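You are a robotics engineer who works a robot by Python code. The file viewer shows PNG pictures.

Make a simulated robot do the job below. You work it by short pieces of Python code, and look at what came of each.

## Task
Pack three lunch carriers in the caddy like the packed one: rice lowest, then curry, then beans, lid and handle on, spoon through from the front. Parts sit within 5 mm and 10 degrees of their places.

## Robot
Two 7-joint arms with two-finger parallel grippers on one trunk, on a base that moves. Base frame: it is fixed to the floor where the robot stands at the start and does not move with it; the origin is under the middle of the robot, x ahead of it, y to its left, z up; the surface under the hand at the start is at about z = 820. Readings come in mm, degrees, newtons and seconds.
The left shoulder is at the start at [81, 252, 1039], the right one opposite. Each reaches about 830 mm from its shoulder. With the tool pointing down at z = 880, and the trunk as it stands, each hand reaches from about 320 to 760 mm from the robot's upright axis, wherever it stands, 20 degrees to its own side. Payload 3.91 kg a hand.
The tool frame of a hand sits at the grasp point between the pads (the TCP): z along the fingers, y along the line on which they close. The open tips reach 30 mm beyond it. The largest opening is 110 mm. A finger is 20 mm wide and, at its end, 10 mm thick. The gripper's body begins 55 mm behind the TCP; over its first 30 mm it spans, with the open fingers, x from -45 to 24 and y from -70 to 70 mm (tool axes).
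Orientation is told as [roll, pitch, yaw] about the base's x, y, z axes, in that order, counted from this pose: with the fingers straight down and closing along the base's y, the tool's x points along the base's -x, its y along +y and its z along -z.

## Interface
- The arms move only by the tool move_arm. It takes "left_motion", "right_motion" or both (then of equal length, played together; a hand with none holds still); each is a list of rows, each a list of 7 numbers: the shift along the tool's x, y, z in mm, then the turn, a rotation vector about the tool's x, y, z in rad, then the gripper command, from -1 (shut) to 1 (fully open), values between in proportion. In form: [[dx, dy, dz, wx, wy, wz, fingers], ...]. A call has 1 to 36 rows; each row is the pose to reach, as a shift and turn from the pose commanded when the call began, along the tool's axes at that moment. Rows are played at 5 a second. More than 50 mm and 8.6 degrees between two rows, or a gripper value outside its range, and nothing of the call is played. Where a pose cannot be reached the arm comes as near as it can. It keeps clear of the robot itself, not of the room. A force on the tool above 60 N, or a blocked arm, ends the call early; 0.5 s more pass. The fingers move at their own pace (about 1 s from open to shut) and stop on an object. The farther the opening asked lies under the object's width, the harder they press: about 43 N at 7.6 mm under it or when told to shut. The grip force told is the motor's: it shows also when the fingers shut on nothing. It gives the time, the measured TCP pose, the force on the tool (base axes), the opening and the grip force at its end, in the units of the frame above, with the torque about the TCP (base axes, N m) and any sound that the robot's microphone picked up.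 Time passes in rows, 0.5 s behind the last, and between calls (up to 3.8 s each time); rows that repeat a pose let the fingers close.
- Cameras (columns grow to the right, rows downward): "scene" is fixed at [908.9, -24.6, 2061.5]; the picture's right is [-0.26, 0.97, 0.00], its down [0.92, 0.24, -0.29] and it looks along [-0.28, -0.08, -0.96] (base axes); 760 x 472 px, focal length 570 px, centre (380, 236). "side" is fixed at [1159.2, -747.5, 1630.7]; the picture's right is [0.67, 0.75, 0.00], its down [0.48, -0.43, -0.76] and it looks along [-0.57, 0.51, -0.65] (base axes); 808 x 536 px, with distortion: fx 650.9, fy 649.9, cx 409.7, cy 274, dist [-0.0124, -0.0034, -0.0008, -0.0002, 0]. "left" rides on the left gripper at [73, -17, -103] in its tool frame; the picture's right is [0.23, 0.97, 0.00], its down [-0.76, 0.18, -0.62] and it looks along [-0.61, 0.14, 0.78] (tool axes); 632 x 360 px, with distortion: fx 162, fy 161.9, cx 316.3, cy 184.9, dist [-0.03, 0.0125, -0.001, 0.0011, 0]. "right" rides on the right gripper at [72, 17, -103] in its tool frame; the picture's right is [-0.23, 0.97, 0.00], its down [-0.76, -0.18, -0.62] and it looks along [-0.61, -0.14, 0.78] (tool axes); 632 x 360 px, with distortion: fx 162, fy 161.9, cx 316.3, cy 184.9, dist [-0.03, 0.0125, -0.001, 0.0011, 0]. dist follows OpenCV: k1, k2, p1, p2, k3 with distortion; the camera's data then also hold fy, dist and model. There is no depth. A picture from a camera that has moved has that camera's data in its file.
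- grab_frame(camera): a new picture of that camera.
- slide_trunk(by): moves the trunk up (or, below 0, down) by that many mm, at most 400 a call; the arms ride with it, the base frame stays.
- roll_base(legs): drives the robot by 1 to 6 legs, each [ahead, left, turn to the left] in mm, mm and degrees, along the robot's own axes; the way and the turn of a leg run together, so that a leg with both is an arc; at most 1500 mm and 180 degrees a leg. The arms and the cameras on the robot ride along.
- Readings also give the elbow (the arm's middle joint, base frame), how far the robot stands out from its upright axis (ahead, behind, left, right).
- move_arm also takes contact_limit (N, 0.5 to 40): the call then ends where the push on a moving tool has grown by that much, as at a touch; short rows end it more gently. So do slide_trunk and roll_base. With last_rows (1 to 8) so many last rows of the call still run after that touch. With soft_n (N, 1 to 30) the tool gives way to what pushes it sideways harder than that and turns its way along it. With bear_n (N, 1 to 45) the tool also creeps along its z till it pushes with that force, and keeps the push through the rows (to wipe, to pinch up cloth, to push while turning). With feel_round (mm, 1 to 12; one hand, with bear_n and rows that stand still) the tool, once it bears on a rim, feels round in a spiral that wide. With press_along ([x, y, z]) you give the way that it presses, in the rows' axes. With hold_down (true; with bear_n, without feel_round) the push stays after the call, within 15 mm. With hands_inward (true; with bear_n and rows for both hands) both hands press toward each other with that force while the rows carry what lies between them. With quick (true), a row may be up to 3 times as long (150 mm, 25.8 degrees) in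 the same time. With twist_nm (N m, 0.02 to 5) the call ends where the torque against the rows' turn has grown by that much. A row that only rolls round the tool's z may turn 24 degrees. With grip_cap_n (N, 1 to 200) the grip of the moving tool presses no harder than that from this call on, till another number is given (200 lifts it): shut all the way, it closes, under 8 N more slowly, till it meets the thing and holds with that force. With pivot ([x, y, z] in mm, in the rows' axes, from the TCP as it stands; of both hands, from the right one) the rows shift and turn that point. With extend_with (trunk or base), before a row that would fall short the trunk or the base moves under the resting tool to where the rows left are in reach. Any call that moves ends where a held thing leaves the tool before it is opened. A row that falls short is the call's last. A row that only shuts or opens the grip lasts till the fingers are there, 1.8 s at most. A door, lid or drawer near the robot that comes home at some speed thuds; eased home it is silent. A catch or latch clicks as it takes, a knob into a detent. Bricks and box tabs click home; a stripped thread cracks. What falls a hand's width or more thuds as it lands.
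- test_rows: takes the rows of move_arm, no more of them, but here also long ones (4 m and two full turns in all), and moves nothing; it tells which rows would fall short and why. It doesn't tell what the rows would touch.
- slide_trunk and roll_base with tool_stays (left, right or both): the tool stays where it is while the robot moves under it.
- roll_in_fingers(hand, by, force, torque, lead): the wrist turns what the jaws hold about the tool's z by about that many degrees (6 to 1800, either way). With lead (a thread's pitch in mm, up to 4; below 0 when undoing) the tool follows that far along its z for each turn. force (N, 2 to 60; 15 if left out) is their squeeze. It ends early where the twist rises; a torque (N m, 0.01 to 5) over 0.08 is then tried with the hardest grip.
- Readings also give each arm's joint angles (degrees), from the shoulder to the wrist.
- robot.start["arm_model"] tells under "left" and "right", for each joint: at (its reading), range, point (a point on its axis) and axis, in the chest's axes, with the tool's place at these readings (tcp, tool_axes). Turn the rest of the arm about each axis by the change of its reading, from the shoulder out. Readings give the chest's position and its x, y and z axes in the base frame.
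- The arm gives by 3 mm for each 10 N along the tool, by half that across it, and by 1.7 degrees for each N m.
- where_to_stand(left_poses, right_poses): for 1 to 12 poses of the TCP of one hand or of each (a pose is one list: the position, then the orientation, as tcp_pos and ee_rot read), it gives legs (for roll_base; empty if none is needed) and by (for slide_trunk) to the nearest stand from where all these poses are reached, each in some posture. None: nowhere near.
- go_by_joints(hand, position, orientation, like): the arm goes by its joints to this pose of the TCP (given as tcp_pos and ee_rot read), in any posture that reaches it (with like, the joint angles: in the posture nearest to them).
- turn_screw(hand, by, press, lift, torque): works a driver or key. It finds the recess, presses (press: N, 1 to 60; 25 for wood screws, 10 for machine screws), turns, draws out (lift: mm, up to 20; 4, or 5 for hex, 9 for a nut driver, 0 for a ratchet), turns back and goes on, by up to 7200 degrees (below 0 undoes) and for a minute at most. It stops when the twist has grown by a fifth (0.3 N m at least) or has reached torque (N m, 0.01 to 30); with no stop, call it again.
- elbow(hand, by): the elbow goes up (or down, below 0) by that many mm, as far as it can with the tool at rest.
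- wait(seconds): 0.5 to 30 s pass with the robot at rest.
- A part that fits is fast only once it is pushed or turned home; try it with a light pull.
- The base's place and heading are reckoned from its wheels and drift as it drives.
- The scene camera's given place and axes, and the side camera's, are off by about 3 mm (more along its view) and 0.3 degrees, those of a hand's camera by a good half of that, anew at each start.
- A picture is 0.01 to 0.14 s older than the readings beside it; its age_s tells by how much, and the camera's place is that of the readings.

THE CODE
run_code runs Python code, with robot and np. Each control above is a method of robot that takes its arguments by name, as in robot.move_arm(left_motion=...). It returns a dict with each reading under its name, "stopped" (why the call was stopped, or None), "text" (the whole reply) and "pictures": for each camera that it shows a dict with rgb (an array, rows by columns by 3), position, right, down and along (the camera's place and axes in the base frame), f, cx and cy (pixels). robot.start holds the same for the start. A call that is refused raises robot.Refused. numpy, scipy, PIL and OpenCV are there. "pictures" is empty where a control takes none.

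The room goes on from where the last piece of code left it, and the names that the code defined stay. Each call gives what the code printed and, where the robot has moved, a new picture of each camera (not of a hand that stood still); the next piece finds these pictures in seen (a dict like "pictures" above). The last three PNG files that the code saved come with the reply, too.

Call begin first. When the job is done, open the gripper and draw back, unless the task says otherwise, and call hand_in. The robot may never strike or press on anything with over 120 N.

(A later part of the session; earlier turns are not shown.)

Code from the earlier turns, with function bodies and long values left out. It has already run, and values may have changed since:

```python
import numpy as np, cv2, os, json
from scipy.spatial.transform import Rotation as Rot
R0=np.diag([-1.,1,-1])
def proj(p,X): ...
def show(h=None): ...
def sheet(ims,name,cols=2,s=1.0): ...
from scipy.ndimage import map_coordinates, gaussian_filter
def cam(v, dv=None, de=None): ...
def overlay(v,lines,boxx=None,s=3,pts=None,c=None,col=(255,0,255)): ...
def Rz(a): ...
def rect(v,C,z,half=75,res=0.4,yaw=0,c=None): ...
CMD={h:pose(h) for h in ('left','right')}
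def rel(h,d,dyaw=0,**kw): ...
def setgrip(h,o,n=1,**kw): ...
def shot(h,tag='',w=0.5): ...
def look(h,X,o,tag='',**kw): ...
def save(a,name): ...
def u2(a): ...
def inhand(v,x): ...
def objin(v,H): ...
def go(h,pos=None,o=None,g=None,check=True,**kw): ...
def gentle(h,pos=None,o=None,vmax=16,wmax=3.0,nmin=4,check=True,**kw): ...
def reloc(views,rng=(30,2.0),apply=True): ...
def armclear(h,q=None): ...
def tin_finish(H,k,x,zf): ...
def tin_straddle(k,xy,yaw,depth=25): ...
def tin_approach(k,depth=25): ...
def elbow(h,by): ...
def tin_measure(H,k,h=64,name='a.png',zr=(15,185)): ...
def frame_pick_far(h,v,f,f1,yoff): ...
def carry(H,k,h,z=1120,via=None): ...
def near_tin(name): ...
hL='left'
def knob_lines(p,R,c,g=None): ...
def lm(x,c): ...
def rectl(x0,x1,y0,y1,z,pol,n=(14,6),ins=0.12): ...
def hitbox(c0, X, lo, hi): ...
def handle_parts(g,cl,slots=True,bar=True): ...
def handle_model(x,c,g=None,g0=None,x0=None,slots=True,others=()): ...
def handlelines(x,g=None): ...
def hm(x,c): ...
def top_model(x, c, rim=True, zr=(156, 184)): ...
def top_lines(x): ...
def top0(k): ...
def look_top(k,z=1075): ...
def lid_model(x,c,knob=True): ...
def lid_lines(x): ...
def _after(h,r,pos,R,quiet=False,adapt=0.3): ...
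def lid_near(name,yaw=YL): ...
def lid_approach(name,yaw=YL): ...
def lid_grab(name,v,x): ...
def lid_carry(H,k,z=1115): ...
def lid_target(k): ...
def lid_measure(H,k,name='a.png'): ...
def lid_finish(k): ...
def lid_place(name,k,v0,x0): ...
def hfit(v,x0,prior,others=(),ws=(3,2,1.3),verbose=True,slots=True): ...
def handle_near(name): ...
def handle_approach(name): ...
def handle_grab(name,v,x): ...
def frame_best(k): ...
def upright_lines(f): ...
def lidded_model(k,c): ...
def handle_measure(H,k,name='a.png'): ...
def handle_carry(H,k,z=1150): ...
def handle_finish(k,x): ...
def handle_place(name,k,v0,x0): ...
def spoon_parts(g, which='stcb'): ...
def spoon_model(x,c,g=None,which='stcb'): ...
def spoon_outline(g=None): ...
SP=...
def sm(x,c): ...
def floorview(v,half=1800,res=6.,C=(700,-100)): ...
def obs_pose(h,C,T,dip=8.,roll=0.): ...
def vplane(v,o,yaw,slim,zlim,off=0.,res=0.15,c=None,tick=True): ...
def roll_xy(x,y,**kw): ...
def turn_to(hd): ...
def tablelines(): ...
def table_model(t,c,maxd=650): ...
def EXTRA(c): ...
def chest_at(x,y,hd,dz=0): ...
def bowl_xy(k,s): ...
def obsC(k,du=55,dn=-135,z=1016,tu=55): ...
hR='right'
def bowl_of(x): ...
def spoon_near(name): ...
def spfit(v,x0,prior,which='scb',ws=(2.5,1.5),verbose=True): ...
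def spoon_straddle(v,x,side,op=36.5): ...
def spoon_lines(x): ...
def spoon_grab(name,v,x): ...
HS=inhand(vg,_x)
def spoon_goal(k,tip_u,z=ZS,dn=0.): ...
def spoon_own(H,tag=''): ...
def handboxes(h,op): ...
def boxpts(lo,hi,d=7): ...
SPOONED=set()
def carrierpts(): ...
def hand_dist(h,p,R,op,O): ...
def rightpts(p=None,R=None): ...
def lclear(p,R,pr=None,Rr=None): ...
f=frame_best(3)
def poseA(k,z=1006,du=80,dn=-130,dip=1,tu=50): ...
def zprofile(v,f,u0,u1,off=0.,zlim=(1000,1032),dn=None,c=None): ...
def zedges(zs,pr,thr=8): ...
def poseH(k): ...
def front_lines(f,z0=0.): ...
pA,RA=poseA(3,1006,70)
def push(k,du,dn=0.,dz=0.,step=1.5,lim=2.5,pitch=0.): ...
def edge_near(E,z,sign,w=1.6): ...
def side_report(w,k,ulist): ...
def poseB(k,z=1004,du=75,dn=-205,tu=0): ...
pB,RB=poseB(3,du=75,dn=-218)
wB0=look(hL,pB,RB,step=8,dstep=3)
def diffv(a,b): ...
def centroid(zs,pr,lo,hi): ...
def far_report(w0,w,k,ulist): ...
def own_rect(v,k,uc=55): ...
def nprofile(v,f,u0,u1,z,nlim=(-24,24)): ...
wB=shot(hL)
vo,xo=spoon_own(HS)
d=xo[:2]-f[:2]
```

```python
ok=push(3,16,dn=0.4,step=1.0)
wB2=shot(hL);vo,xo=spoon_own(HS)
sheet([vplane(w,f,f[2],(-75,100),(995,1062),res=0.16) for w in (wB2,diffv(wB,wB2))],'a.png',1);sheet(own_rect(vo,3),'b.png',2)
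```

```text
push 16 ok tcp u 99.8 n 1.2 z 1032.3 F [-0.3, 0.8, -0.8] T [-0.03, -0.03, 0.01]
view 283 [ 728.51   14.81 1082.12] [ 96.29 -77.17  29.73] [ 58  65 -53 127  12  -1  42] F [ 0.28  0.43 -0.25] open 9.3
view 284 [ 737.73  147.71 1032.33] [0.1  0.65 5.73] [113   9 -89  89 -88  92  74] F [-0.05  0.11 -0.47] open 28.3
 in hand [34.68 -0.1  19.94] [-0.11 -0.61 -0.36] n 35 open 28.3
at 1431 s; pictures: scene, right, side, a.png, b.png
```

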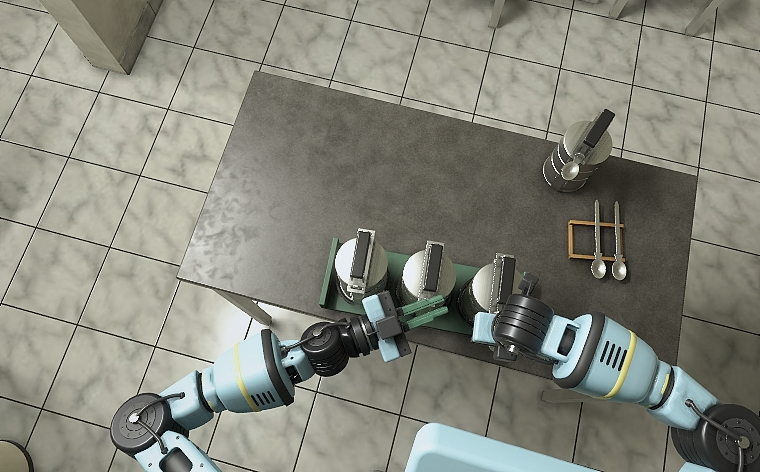

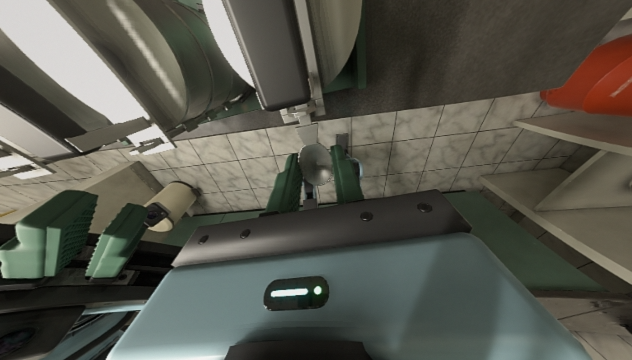

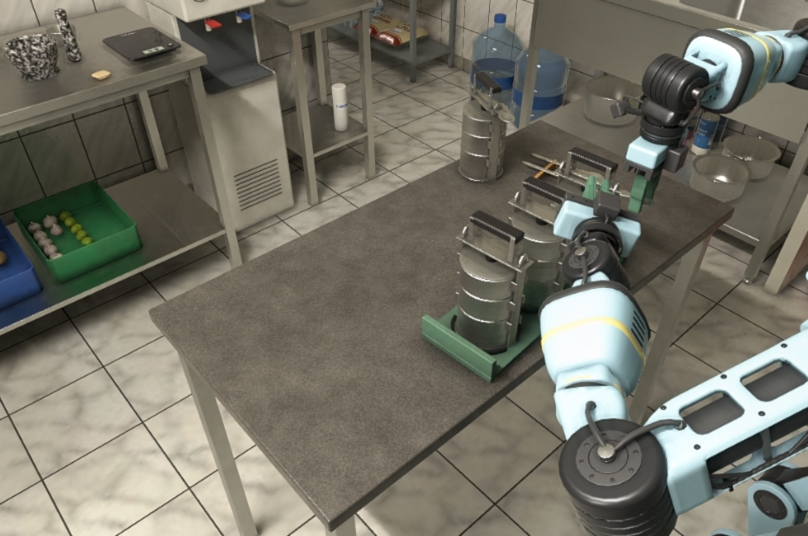

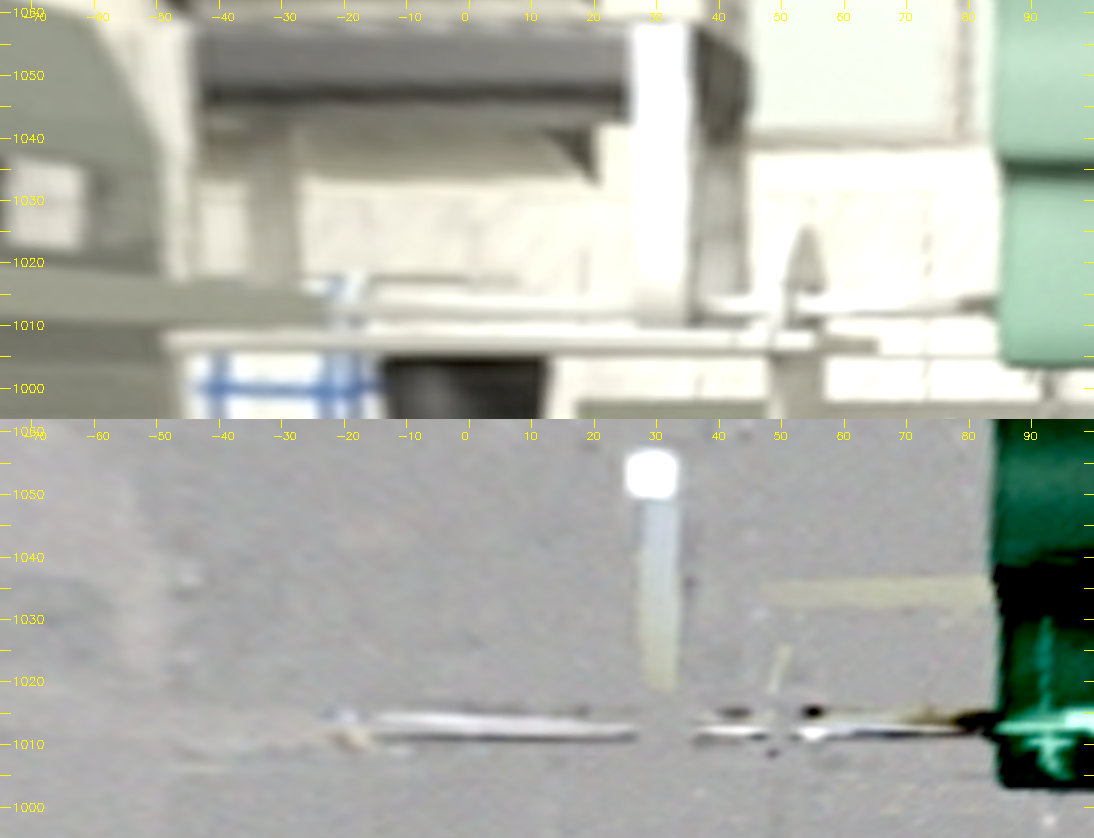

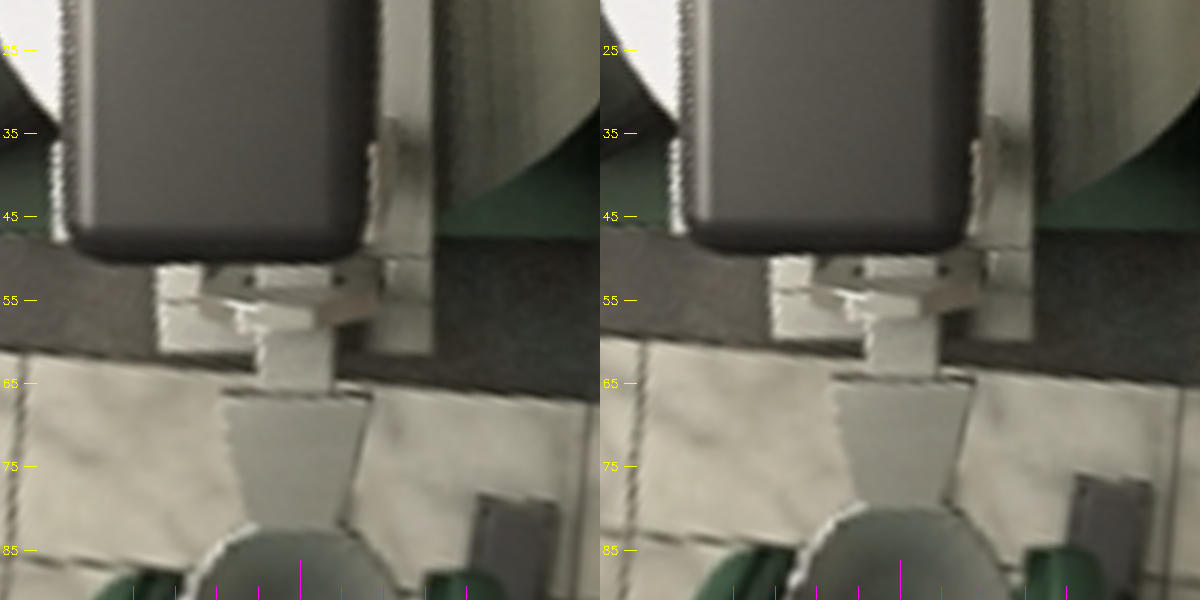

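```python
ok=push(3,9.3,dn=-0.3,step=1.0)
vo,xo=spoon_own(HS)
def spoon_release():
    setgrip(hR,0,1,grip_cap_n=8);setgrip(hR,35,2);setgrip(hR,44,1)
    rel(hR,[0,0,22],step=3)
    return shot(hR)
v1=spoon_release();SPOONED.add(3)
wB3=shot(hL)
sheet(own_rect(vo,3,uc=70)[1:]+own_rect(v1,3,uc=70)[1:],'b.png',2)
save(vplane(wB3,f,f[2],(-75,125),(995,1062),res=0.16),'a.png')
```

```text
push 9.3 ok tcp u 91.3 n -1.0 z 1033.2 F [0.4, 0.2, -0.9] T [0.01, 0.04, 0.0]
view 285 [ 728.57  146.44 1033.59] [0.09 0.64 5.69] [113   9 -89  87 -88  92  73] F [ 0.15 -0.03 -0.48] open 28.3
 in hand [34.47  0.1  19.97] [-0.11 -0.54 -0.77] n 34 open 28.3
view 286 [ 729.46  144.85 1056.24] [0.08 0.65 5.68] [115   8 -87  87 -86  93  73] F [0.22 0.66 0.3 ] open 44.2
view 287 [ 728.58   14.85 1082.16] [ 96.25 -77.12  29.73] [ 58  65 -53 127  12  -1  42] F [-0.06 -0.1  -0.28] open 9.3
at 1440 s; pictures: scene, right, side, b.png, a.png
```

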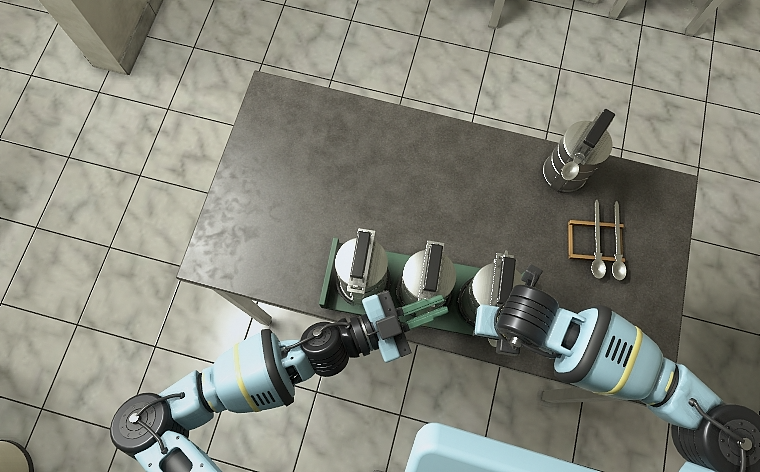

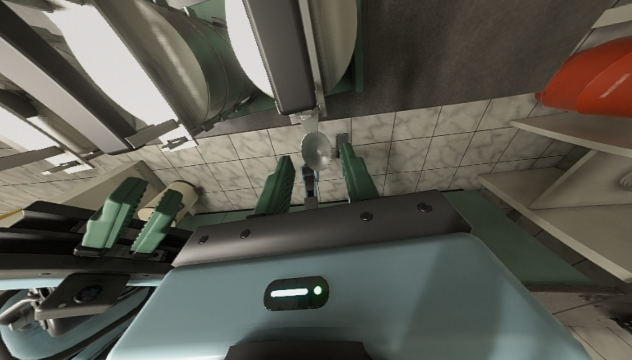

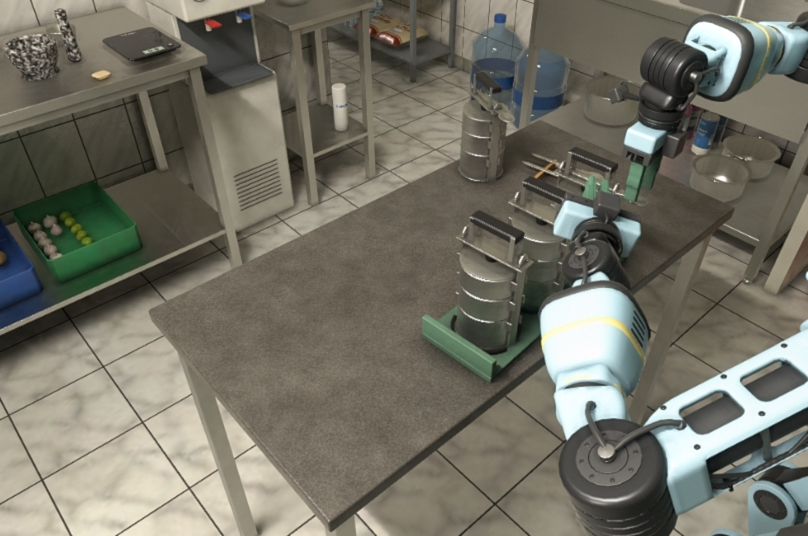

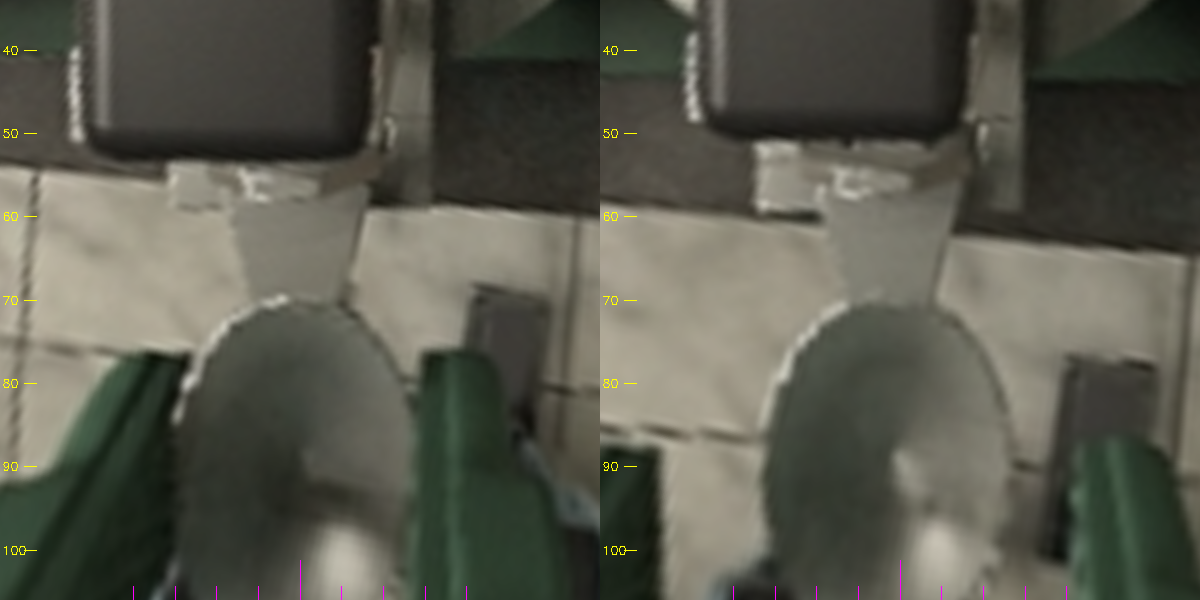

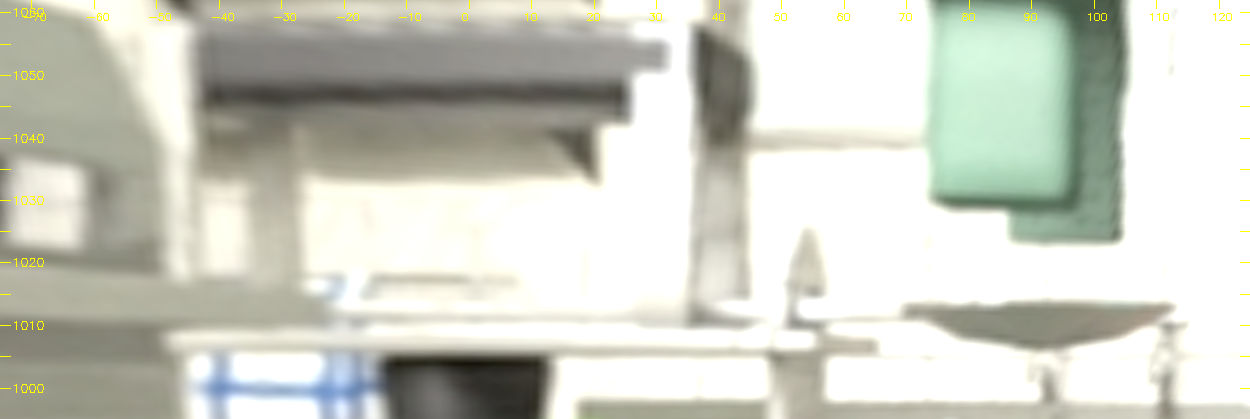

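```python
import inspect
print(lclear(*CMD[hL]))
for dz in (20,40,60,85): print(dz,lclear(CMD[hL][0]+[dz*0.2,0,dz],CMD[hL][1],CMD[hR][0]+[0,0,80],CMD[hR][1]))
rel(hR,[0,0,80],step=12)
rel(hL,[17,0,85],step=12)
show()
vr=shot(hR);vl=shot(hL)
sheet([vr['rgb'],vl['rgb']],'a.png',1,2)
```

```text
(21, 36)
20 (41, 63)
40 (61, 63)
60 (78, 51)
85 (92, 35)
left pos [ 745.63   13.23 1166.1 ] rot [ 96.2  -77.1   29.91] F [0.2 0.3 0.4] T [0.01, -0.01, -0.02] open 9.3 gf 0.0 q [79, 72, -62, 134, 23, -7, 46]
right pos [ 729.36  144.28 1135.7 ] rot [0.1  0.6  5.61] F [ 0.7 -0.7  0.9] T [0.0, 0.03, 0.02] open 44.2 gf 0.0 q [122, 7, -82, 82, -80, 100, 71]
view 288 [ 729.91  144.58 1135.36] [0.06 0.62 5.65] [122   7 -82  82 -80 100  71] F [-0.25 -0.14  0.23] open 44.2
view 289 [ 744.77   14.08 1166.84] [ 96.3  -77.13  29.72] [ 79  72 -62 134  23  -7  46] F [-0.18 -0.22 -0.11] open 9.3
at 1446 s; pictures: scene, right, left, side, a.png
```

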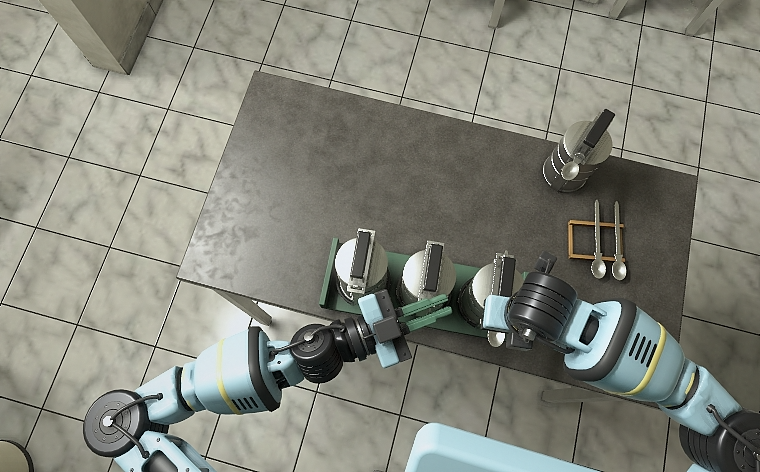

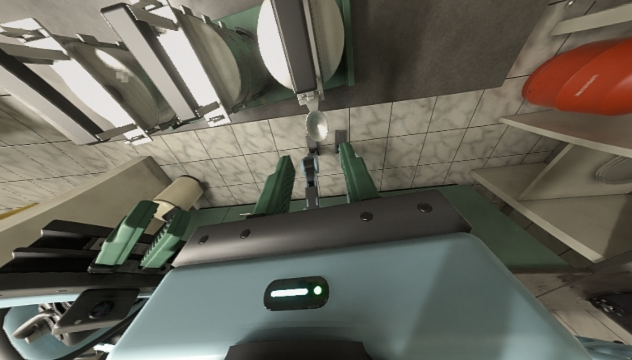

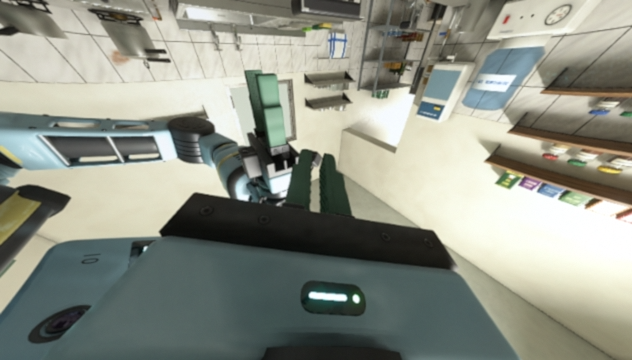

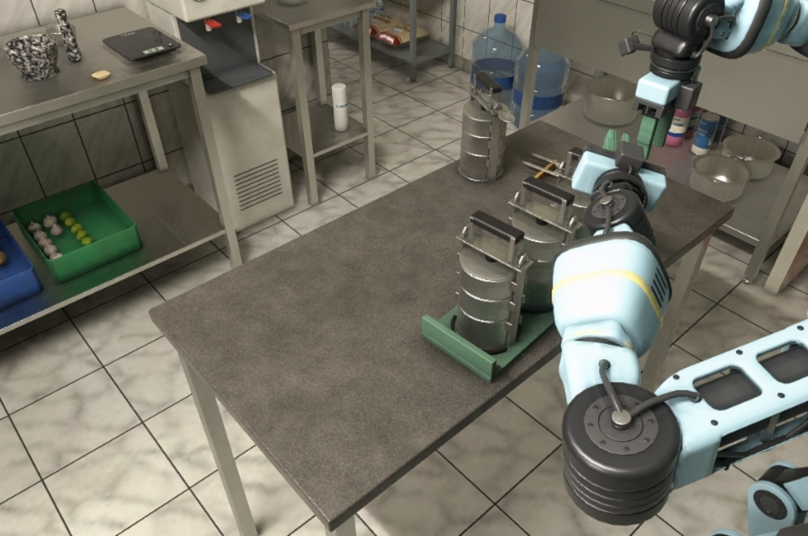

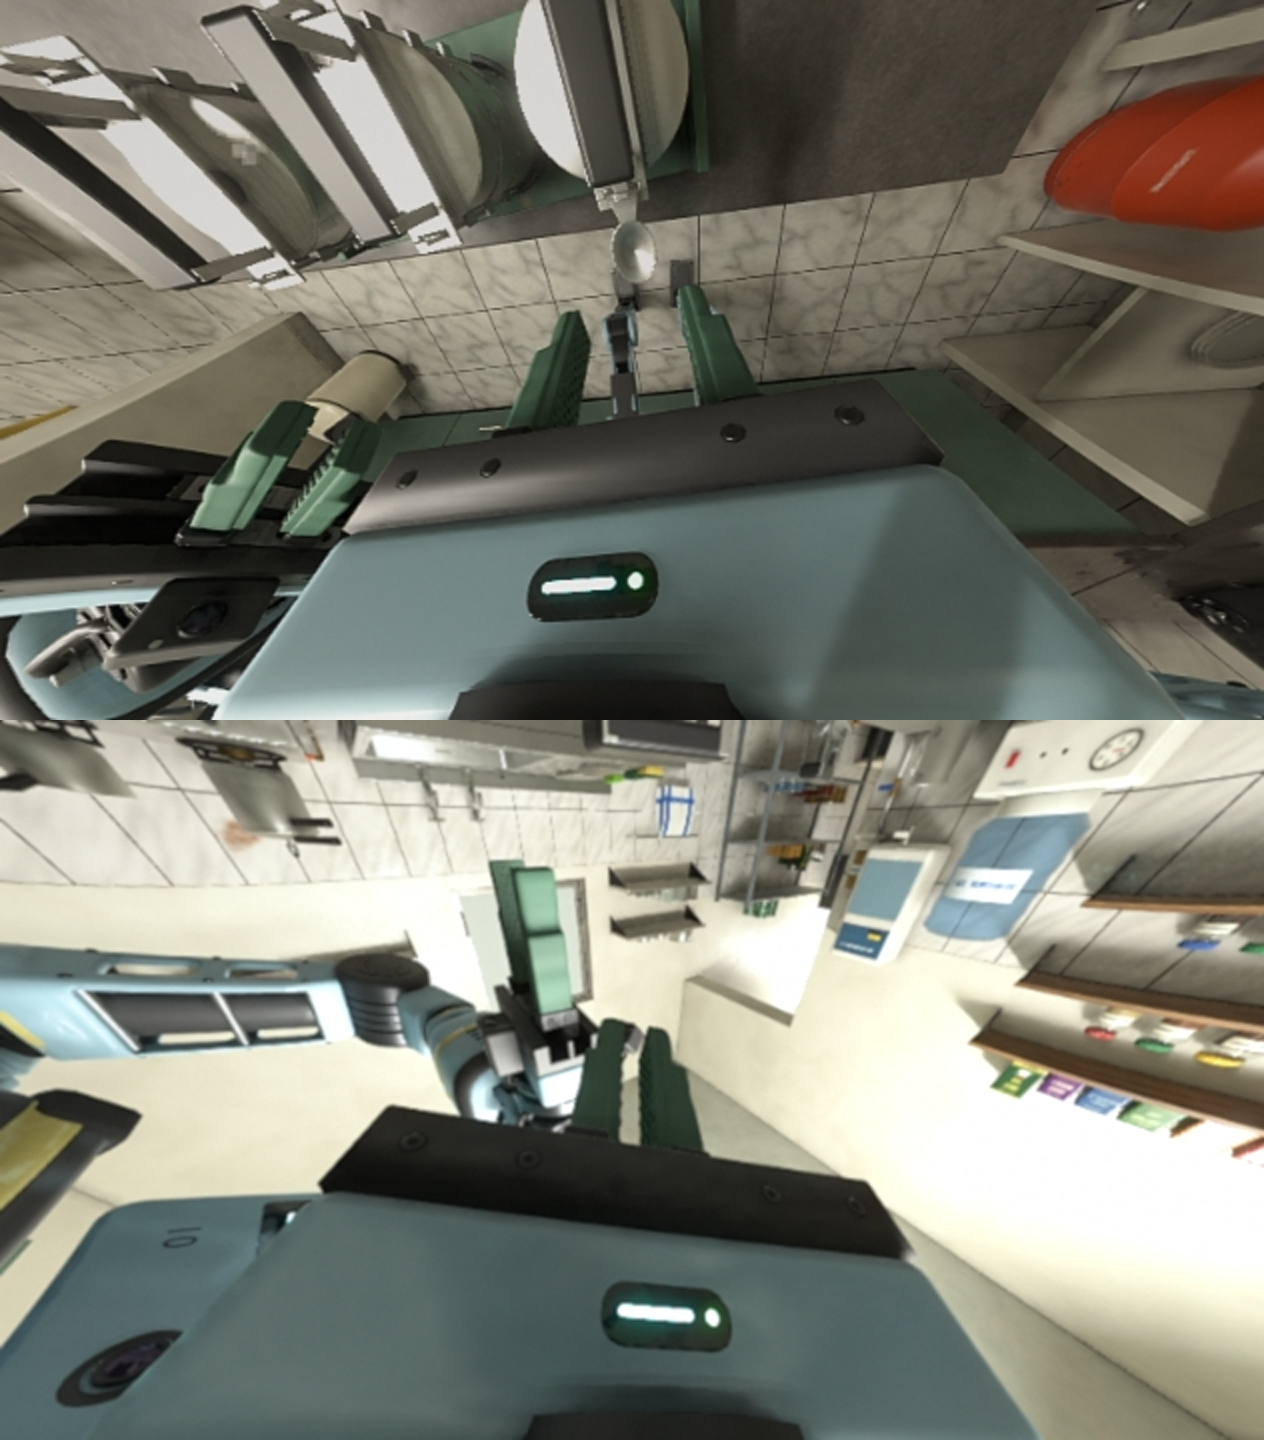

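```python
rel(hL,[0,0,30],step=12)
print(armclear(hL),armclear(hR))
roll_xy(1135,185)
show();print(armclear(hL),armclear(hR),lclear(*CMD[hL]))
vr=look(hR,[600,330,1130],[0,0,10],step=25)
reloc([vr],rng=(12,1.5))
save(overlay(vr,tablelines()+spoon_lines(SP['s2'])+spoon_lines(SP['s3']),None,2),'a.png')
```

```text
154.2388726010778 199.858330162936
base [1132.99  185.47  179.71] stopped None out [570.0, 280.0, 631.0, 327.0]
left pos [ 678.98   30.05 1198.4 ] rot [ 96.5  -77.    29.51] F [-0.2  0.7 -0.6] T [-0.01, 0.0, -0.03] open 9.3 gf 0.0 q [90, 73, -68, 135, 30, -8, 44]
right pos [ 663.51  161.5  1136.3 ] rot [0.1  0.7  5.61] F [-0.4  0.  -0.2] T [-0.01, 0.02, -0.01] open 44.2 gf 0.1 q [122, 7, -82, 82, -80, 100, 71]
111.84209843168361 197.7351253891792 (64, 30)
view 290 [ 601.06  330.35 1129.86] [-0.24 -0.17  9.95] [119  28 -82  84 -83 103  48] F [-0.07  0.01 -0.48] open 44.2
coarse [1.36 5.52 0.5 ] 1570 median 265
map seen at [-0.23  1.6   0.32]
ODO -0.51 [35.21 31.52  0.  ] base [1133.01  183.97  179.29]
at 1452 s; pictures: scene, right, left, side, a.png
```

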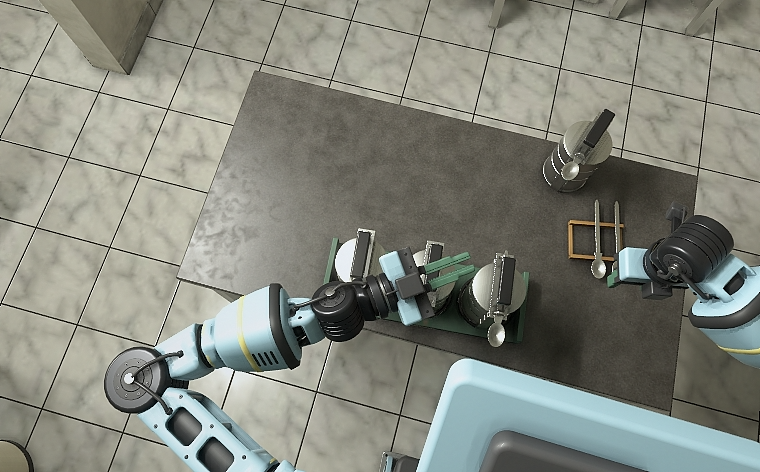

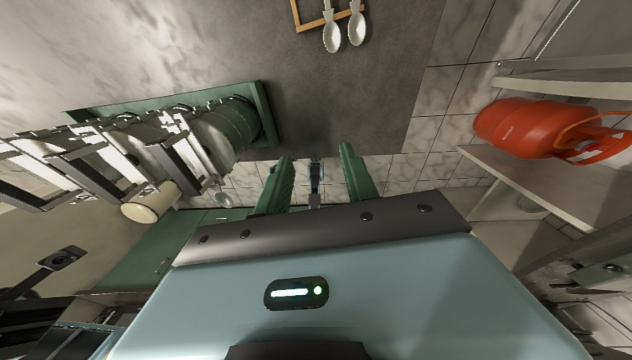

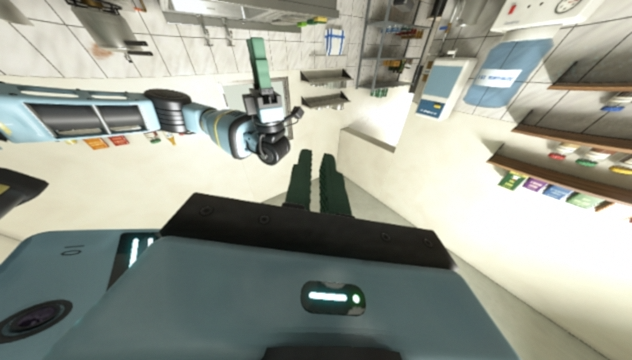

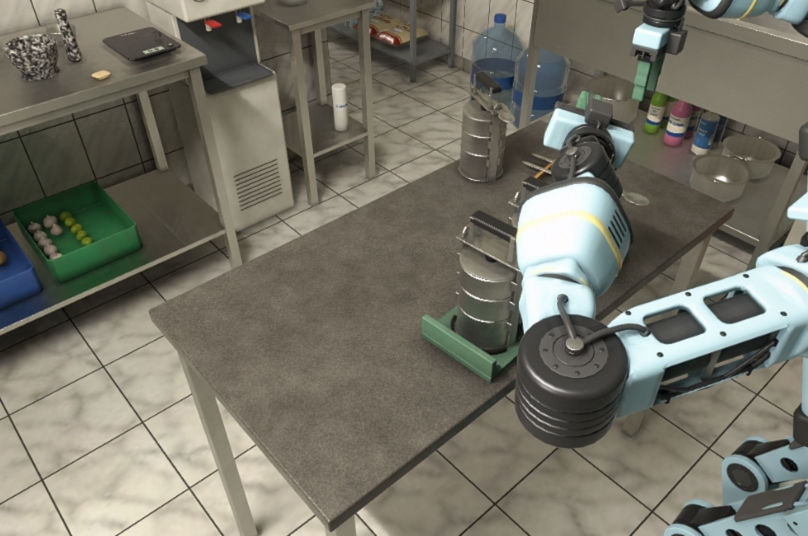

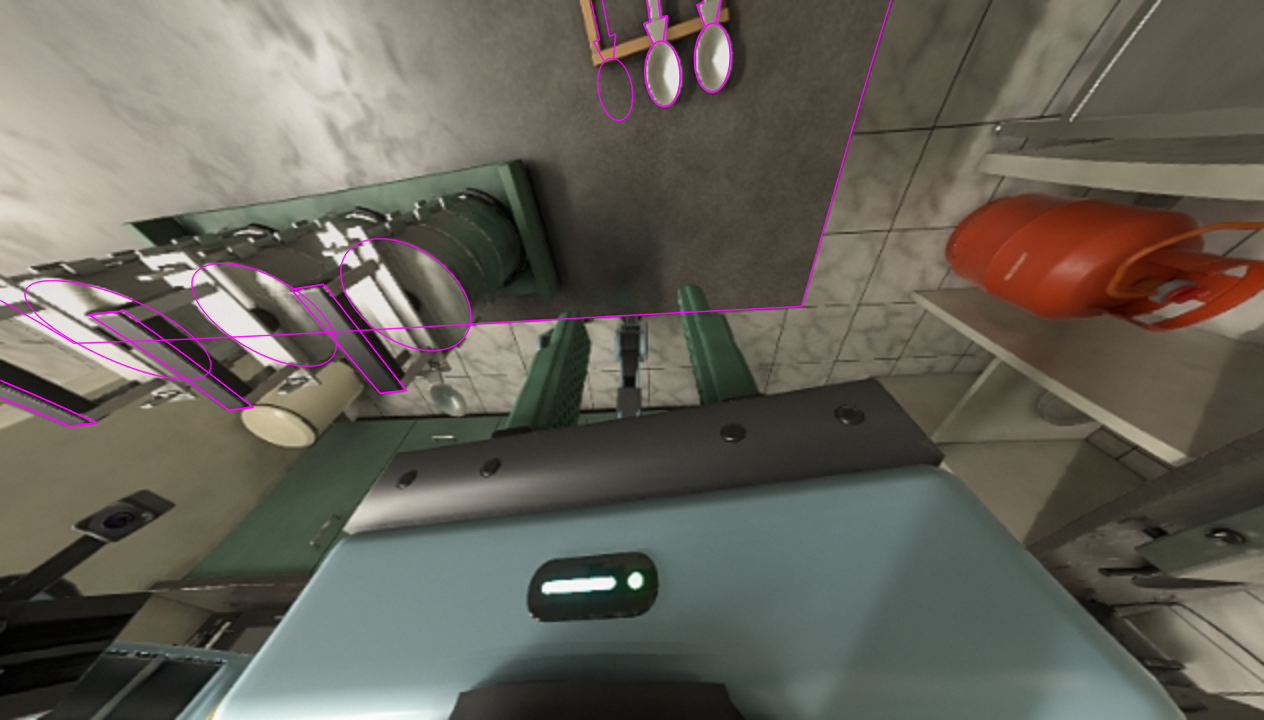

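```python
vt,xt=spoon_near('s2');print(xt);show(hR);print(armclear(hR))
```

```text
pred (136, np.float64(0.0), [97, 14, -92, 45, -95, 77, 21])
view 291 [499.98 364.02 898.48] [-0.02  0.1  10.11] [100  17 -90  50 -96  82  23] F [-0.06 -0.28 -0.41] open 35.7
fit [ 2.21  0.25 -0.14] sd [0.14 0.12 0.11] n 146 q 0.13
fit [465.8  358.25 836.25   0.    -0.27   9.8 ] sd [0.21 0.1  0.28 0.2  0.19 0.13] n 80 q 0.03
[465.8  358.25 836.25   0.    -0.27   9.8 ]
right pos [498.48 363.82 898.5 ] rot [ 0.    0.1  10.09] F [ 1.3 -0.2  0. ] T [-0.01, -0.03, -0.01] open 35.7 gf 0.0 q [100, 17, -90, 50, -96, 82, 23]
152.0337452275396
at 1459 s; pictures: scene, right, side, a.png
```

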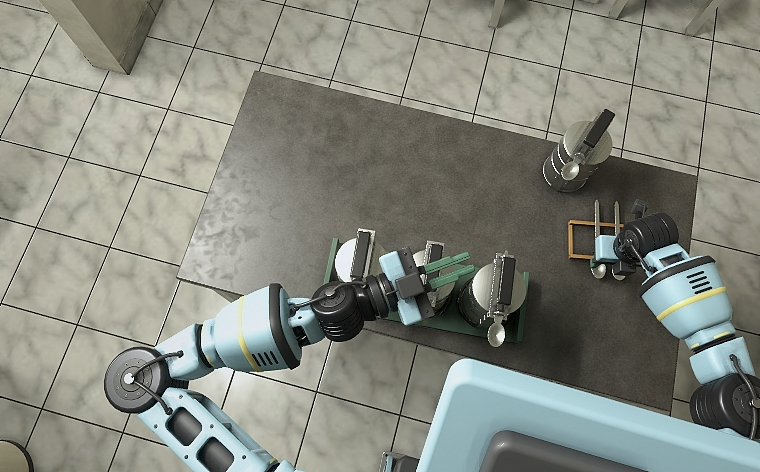

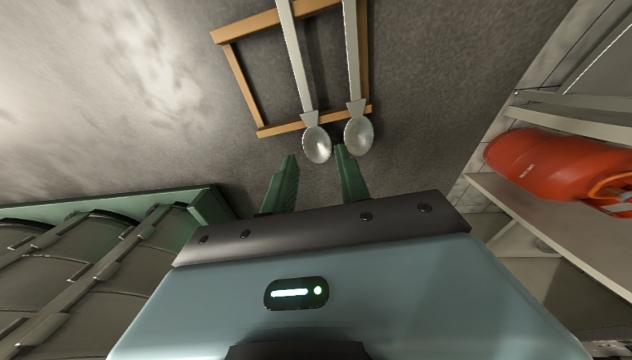

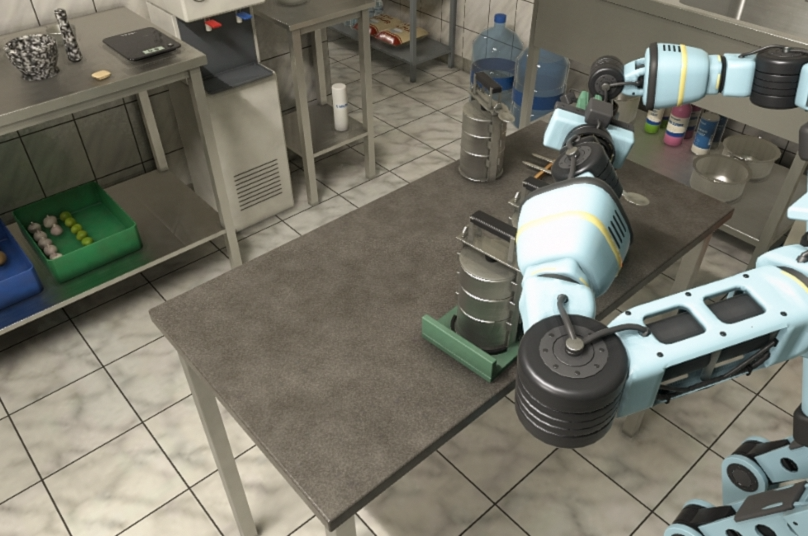

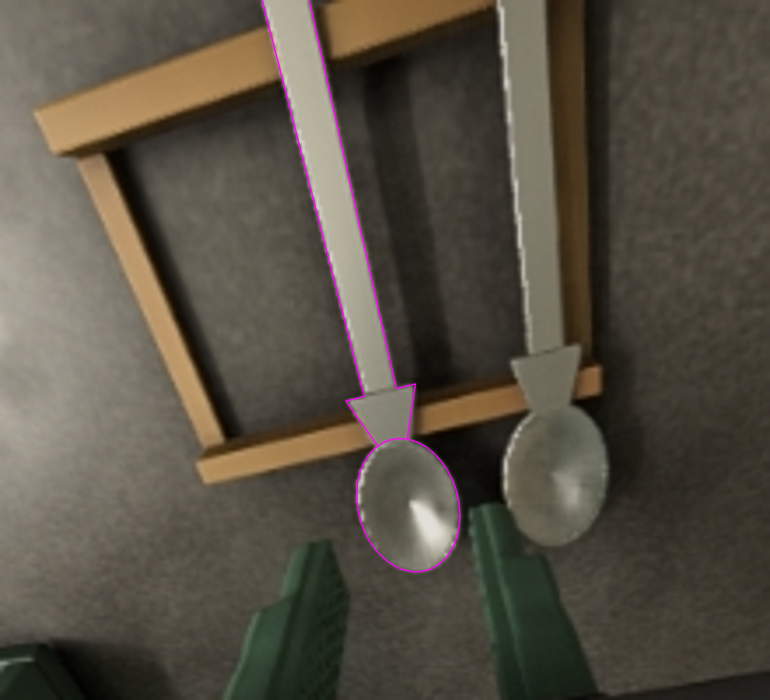

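```python
vt,xt=spoon_straddle(vt,xt,-1);show(hR)
```

```text
align by [  1.32  -0.15 -24.48] [ 0.04 -0.09 -0.31]
view 292 [501.36 365.19 873.57] [-0.08  0.1   9.65] [ 98  16 -90  49 -97  80  23] F [0.14 0.38 0.02] open 41.3
fit [465.6  358.62 836.16   0.    -0.23   9.85] sd [0.2  0.09 0.28 0.2  0.19 0.12] n 74 q 0.04
bowl - tool -0.409456218569205 -0.8558877556126196 yaw 0.20285422364020533
view 293 [500.71 362.87 872.15] [-0.07  0.07  9.66] [ 98  16 -90  48 -97  79  23] F [-0.11  0.06  0.06] open 36.6
fit [466.36 358.22 836.2    0.    -0.27   9.83] sd [0.21 0.1  0.28 0.2  0.19 0.14] n 69 q 0.06
bowl - tool 1.306471456503834 0.7836330707896738 yaw 0.17366275034664724
view 294 [501.28 362.7  870.44] [-0.09  0.06  9.65] [ 97  16 -90  48 -97  79  23] F [-0.12 -0.38  0.16] open 36.6
fit [466.09 357.55 836.29   0.01  -0.33   9.87] sd [0.22 0.1  0.28 0.2  0.19 0.14] n 66 q 0.06
bowl - tool 0.3852322329293173 0.46180283666877503 yaw 0.2229097215722753
down 13.157448607829679 ok [501.29 365.09 858.2 ] F [0.3 0.4 1. ] T [0.01, -0.02, 0.02]
view 295 [502.13 364.37 857.41] [-0.13  0.1   9.65] [ 96  15 -90  47 -97  78  22] F [ 0.34  0.   -0.05] open 36.6
fit [466.24 358.39 836.4    0.01  -0.41   9.95] sd [0.22 0.11 0.28 0.2  0.19 0.15] n 59 q 0.07
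bowl - tool -0.43888130738701103 0.3022250452047205 -20.758273439219238 True
right pos [501.39 364.99 857.9 ] rot [-0.1   0.1   9.69] F [ 0.  -0.5  0.6] T [0.0, 0.0, 0.04] open 36.6 gf 0.0 q [96, 15, -90, 47, -97, 78, 22]
at 1468 s; pictures: scene, right, side, a.png
```

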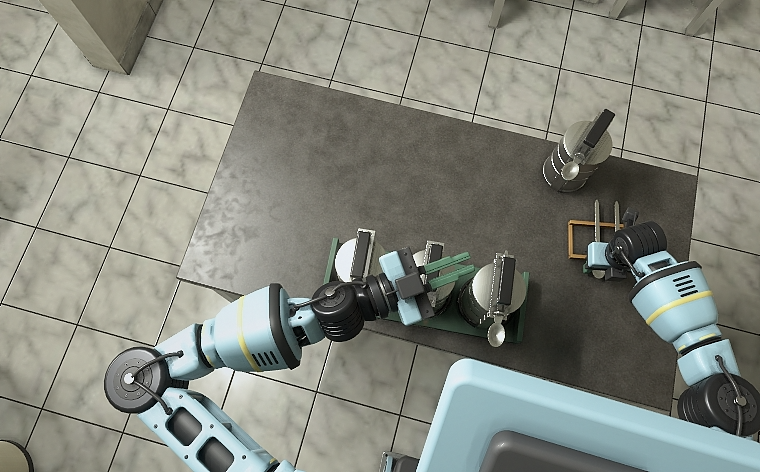

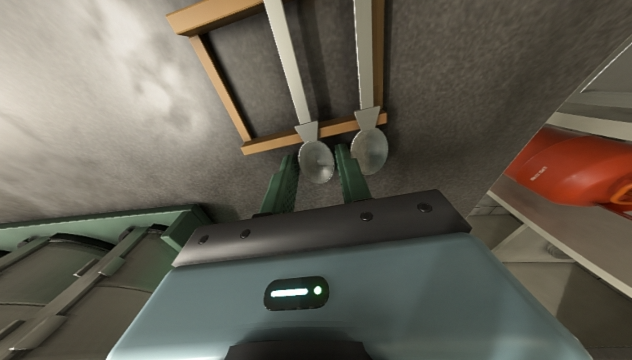

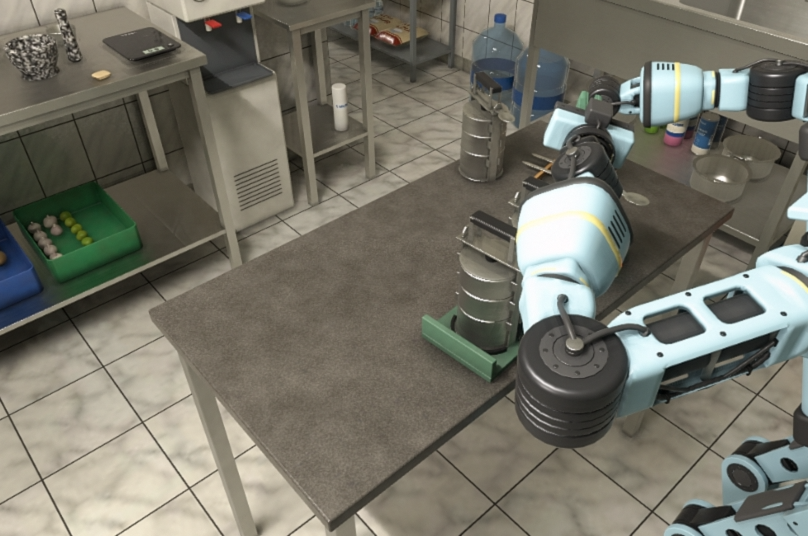

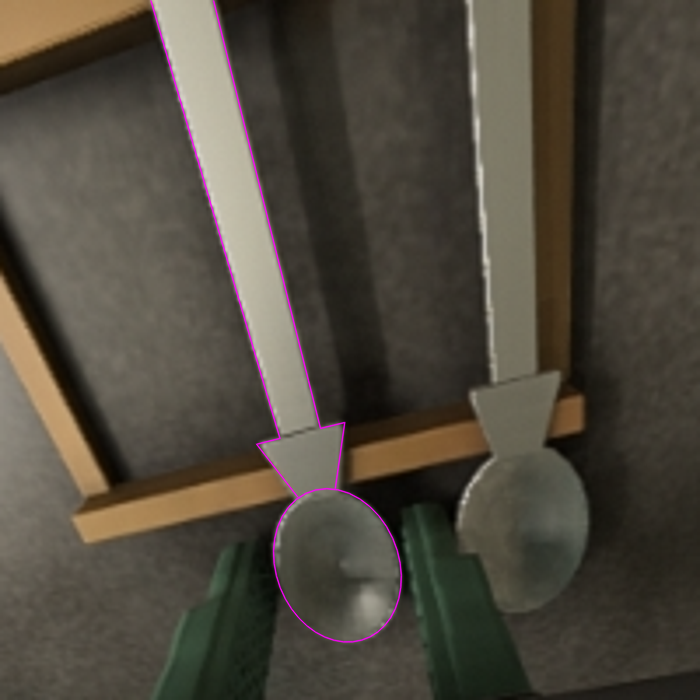

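```python
HS_old=HS
HS,vg=spoon_grab('s2',vt,xt);print('old',HS_old[0],Rot.from_matrix(R0@HS_old[1]).as_euler('xyz',degrees=True))
```

```text
right pos [501.39 364.99 858.  ] rot [-0.1   0.1   9.69] F [0.9 0.4 0.8] T [-0.01, 0.01, -0.02] open 29.8 gf 9.1 q [96, 15, -90, 47, -97, 78, 22]
right pos [501.39 364.99 858.  ] rot [-0.1   0.1   9.69] F [-0.5 -0.7  0.8] T [0.02, 0.01, 0.0] open 28.3 gf 37.5 q [96, 15, -90, 47, -97, 78, 22]
view 296 [502.21 364.18 857.46] [-0.12  0.1   9.65] [ 96  15 -90  47 -97  78  22] F [-0.04  0.1   0.16] open 28.5
fit [466.09 357.61 836.54  -0.01  -0.58   9.3 ] sd [0.26 0.14 0.44 0.95 0.37 0.2 ] n 52 q 0.06
view 297 [502.57 364.33 869.11] [-0.02  0.09  9.62] [ 97  16 -90  48 -97  79  23] F [-0.03 -0.01  0.12] open 28.5
fit [466.42 357.78 848.19   0.08  -0.69   9.23] sd [0.28 0.14 0.62 0.95 0.57 0.21] n 52 q 0.05
H [36.34  0.16 21.08] [ 0.14 -0.52  0.3 ]
H [36.67 -0.38 20.98] [ 0.12 -0.69 -0.35]
H [36.7  -0.41 20.98] [ 0.1  -0.78 -0.39]
old [34.92  0.09 20.21] [-0.09 -0.29 -0.99]
at 1472 s; pictures: scene, right, side, a.png
```

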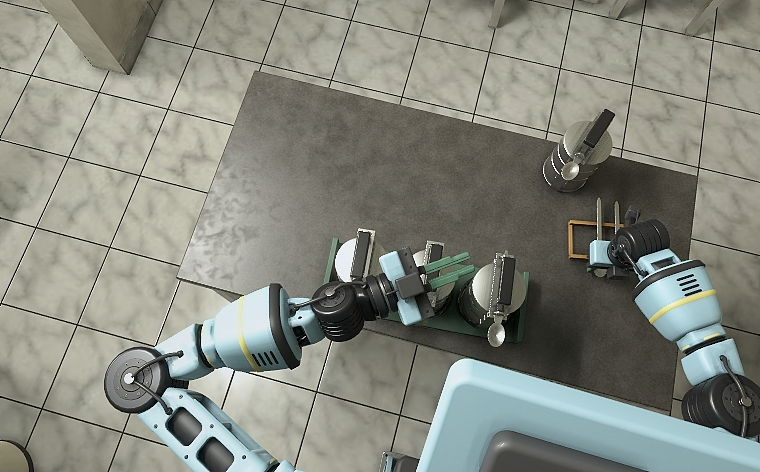

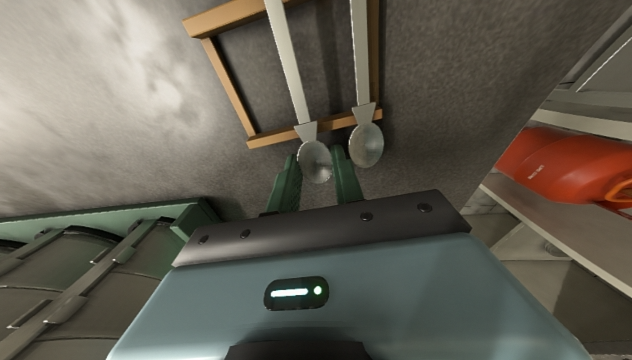

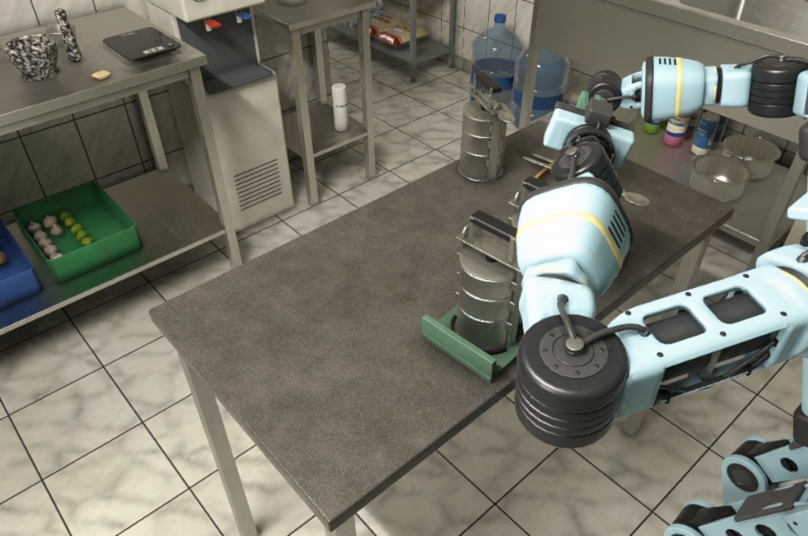

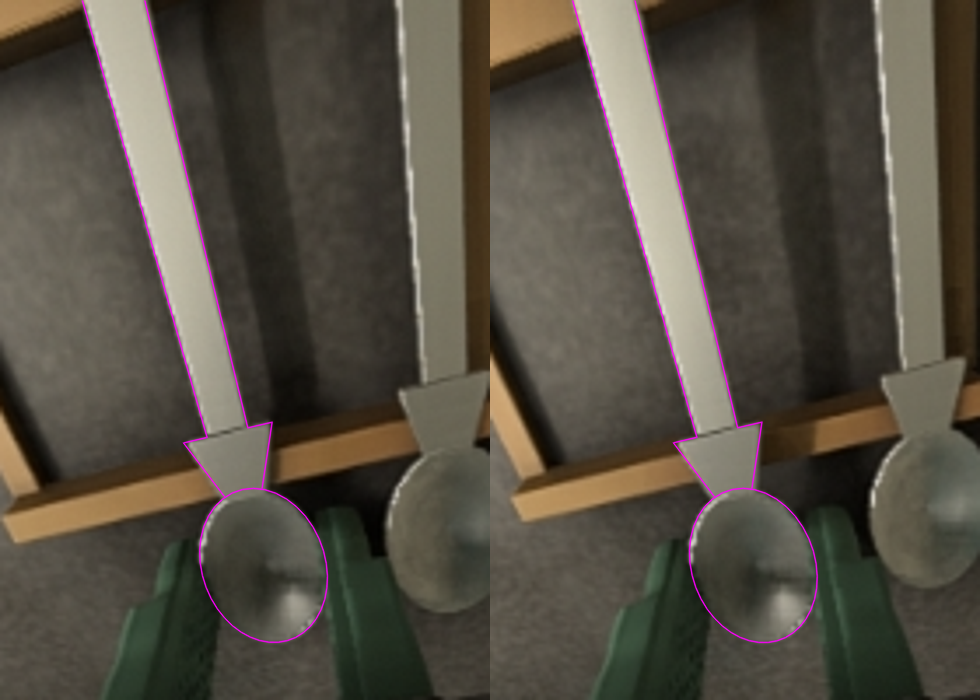

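```python
_x=objin(vg,HS);_x[3]=0;_x[4]=-0.3;HS=inhand(vg,_x)
gentle(hR,CMD[hR][0]+[70,15,45])
gentle(hR,[660,365,1040],vmax=25)
gentle(hR,[770,335,1120],[0,0,5],vmax=25)
show(hR);print(armclear(hL),armclear(hR))
roll_xy(1210,35)
show();print(armclear(hL),armclear(hR),lclear(*CMD[hL]))
vr=shot(hR);reloc([vr],rng=(12,1.5))
save(overlay(vr,tablelines()+spoon_lines(objin(vr,HS)),None,2),'a.png')
```

```text
right pos [ 769.24  334.71 1119.8 ] rot [0.2  0.1  5.19] F [-0.7  0.5 -0.4] T [0.03, -0.03, -0.02] open 28.5 gf 37.1 q [120, 40, -79, 124, -74, 100, 80]
110.15117507929614 277.3256541857549
base [1210.95   30.77  178.89] stopped None out [487.0, 280.0, 631.0, 514.0]
left pos [ 752.74 -115.06 1197.2 ] rot [ 96.1  -77.1   29.29] F [0.9 0.2 0.6] T [0.0, 0.01, -0.02] open 9.3 gf 0.1 q [90, 73, -68, 135, 30, -8, 44]
right pos [ 847.32  185.81 1119.2 ] rot [ 0.3  -0.1   4.89] F [-0.9  0.7 -1.3] T [-0.02, -0.01, -0.04] open 28.5 gf 37.5 q [120, 40, -79, 124, -74, 100, 80]
205.13684100562148 246.74840664764855 (119, 210)
view 298 [ 848.05  184.58 1119.35] [0.27 0.05 4.87] [120  40 -79 124 -74 100  80] F [-0.18  0.09 -0.56] open 28.5
coarse [ -2.76 -15.21  -0.5 ] 325 median -10
map seen at [ -2.11 -15.16  -0.27]
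ODO -0.24 [37.26 41.21  0.  ] base [1213.19   45.54  179.16]
at 1481 s; pictures: scene, right, left, side, a.png
```

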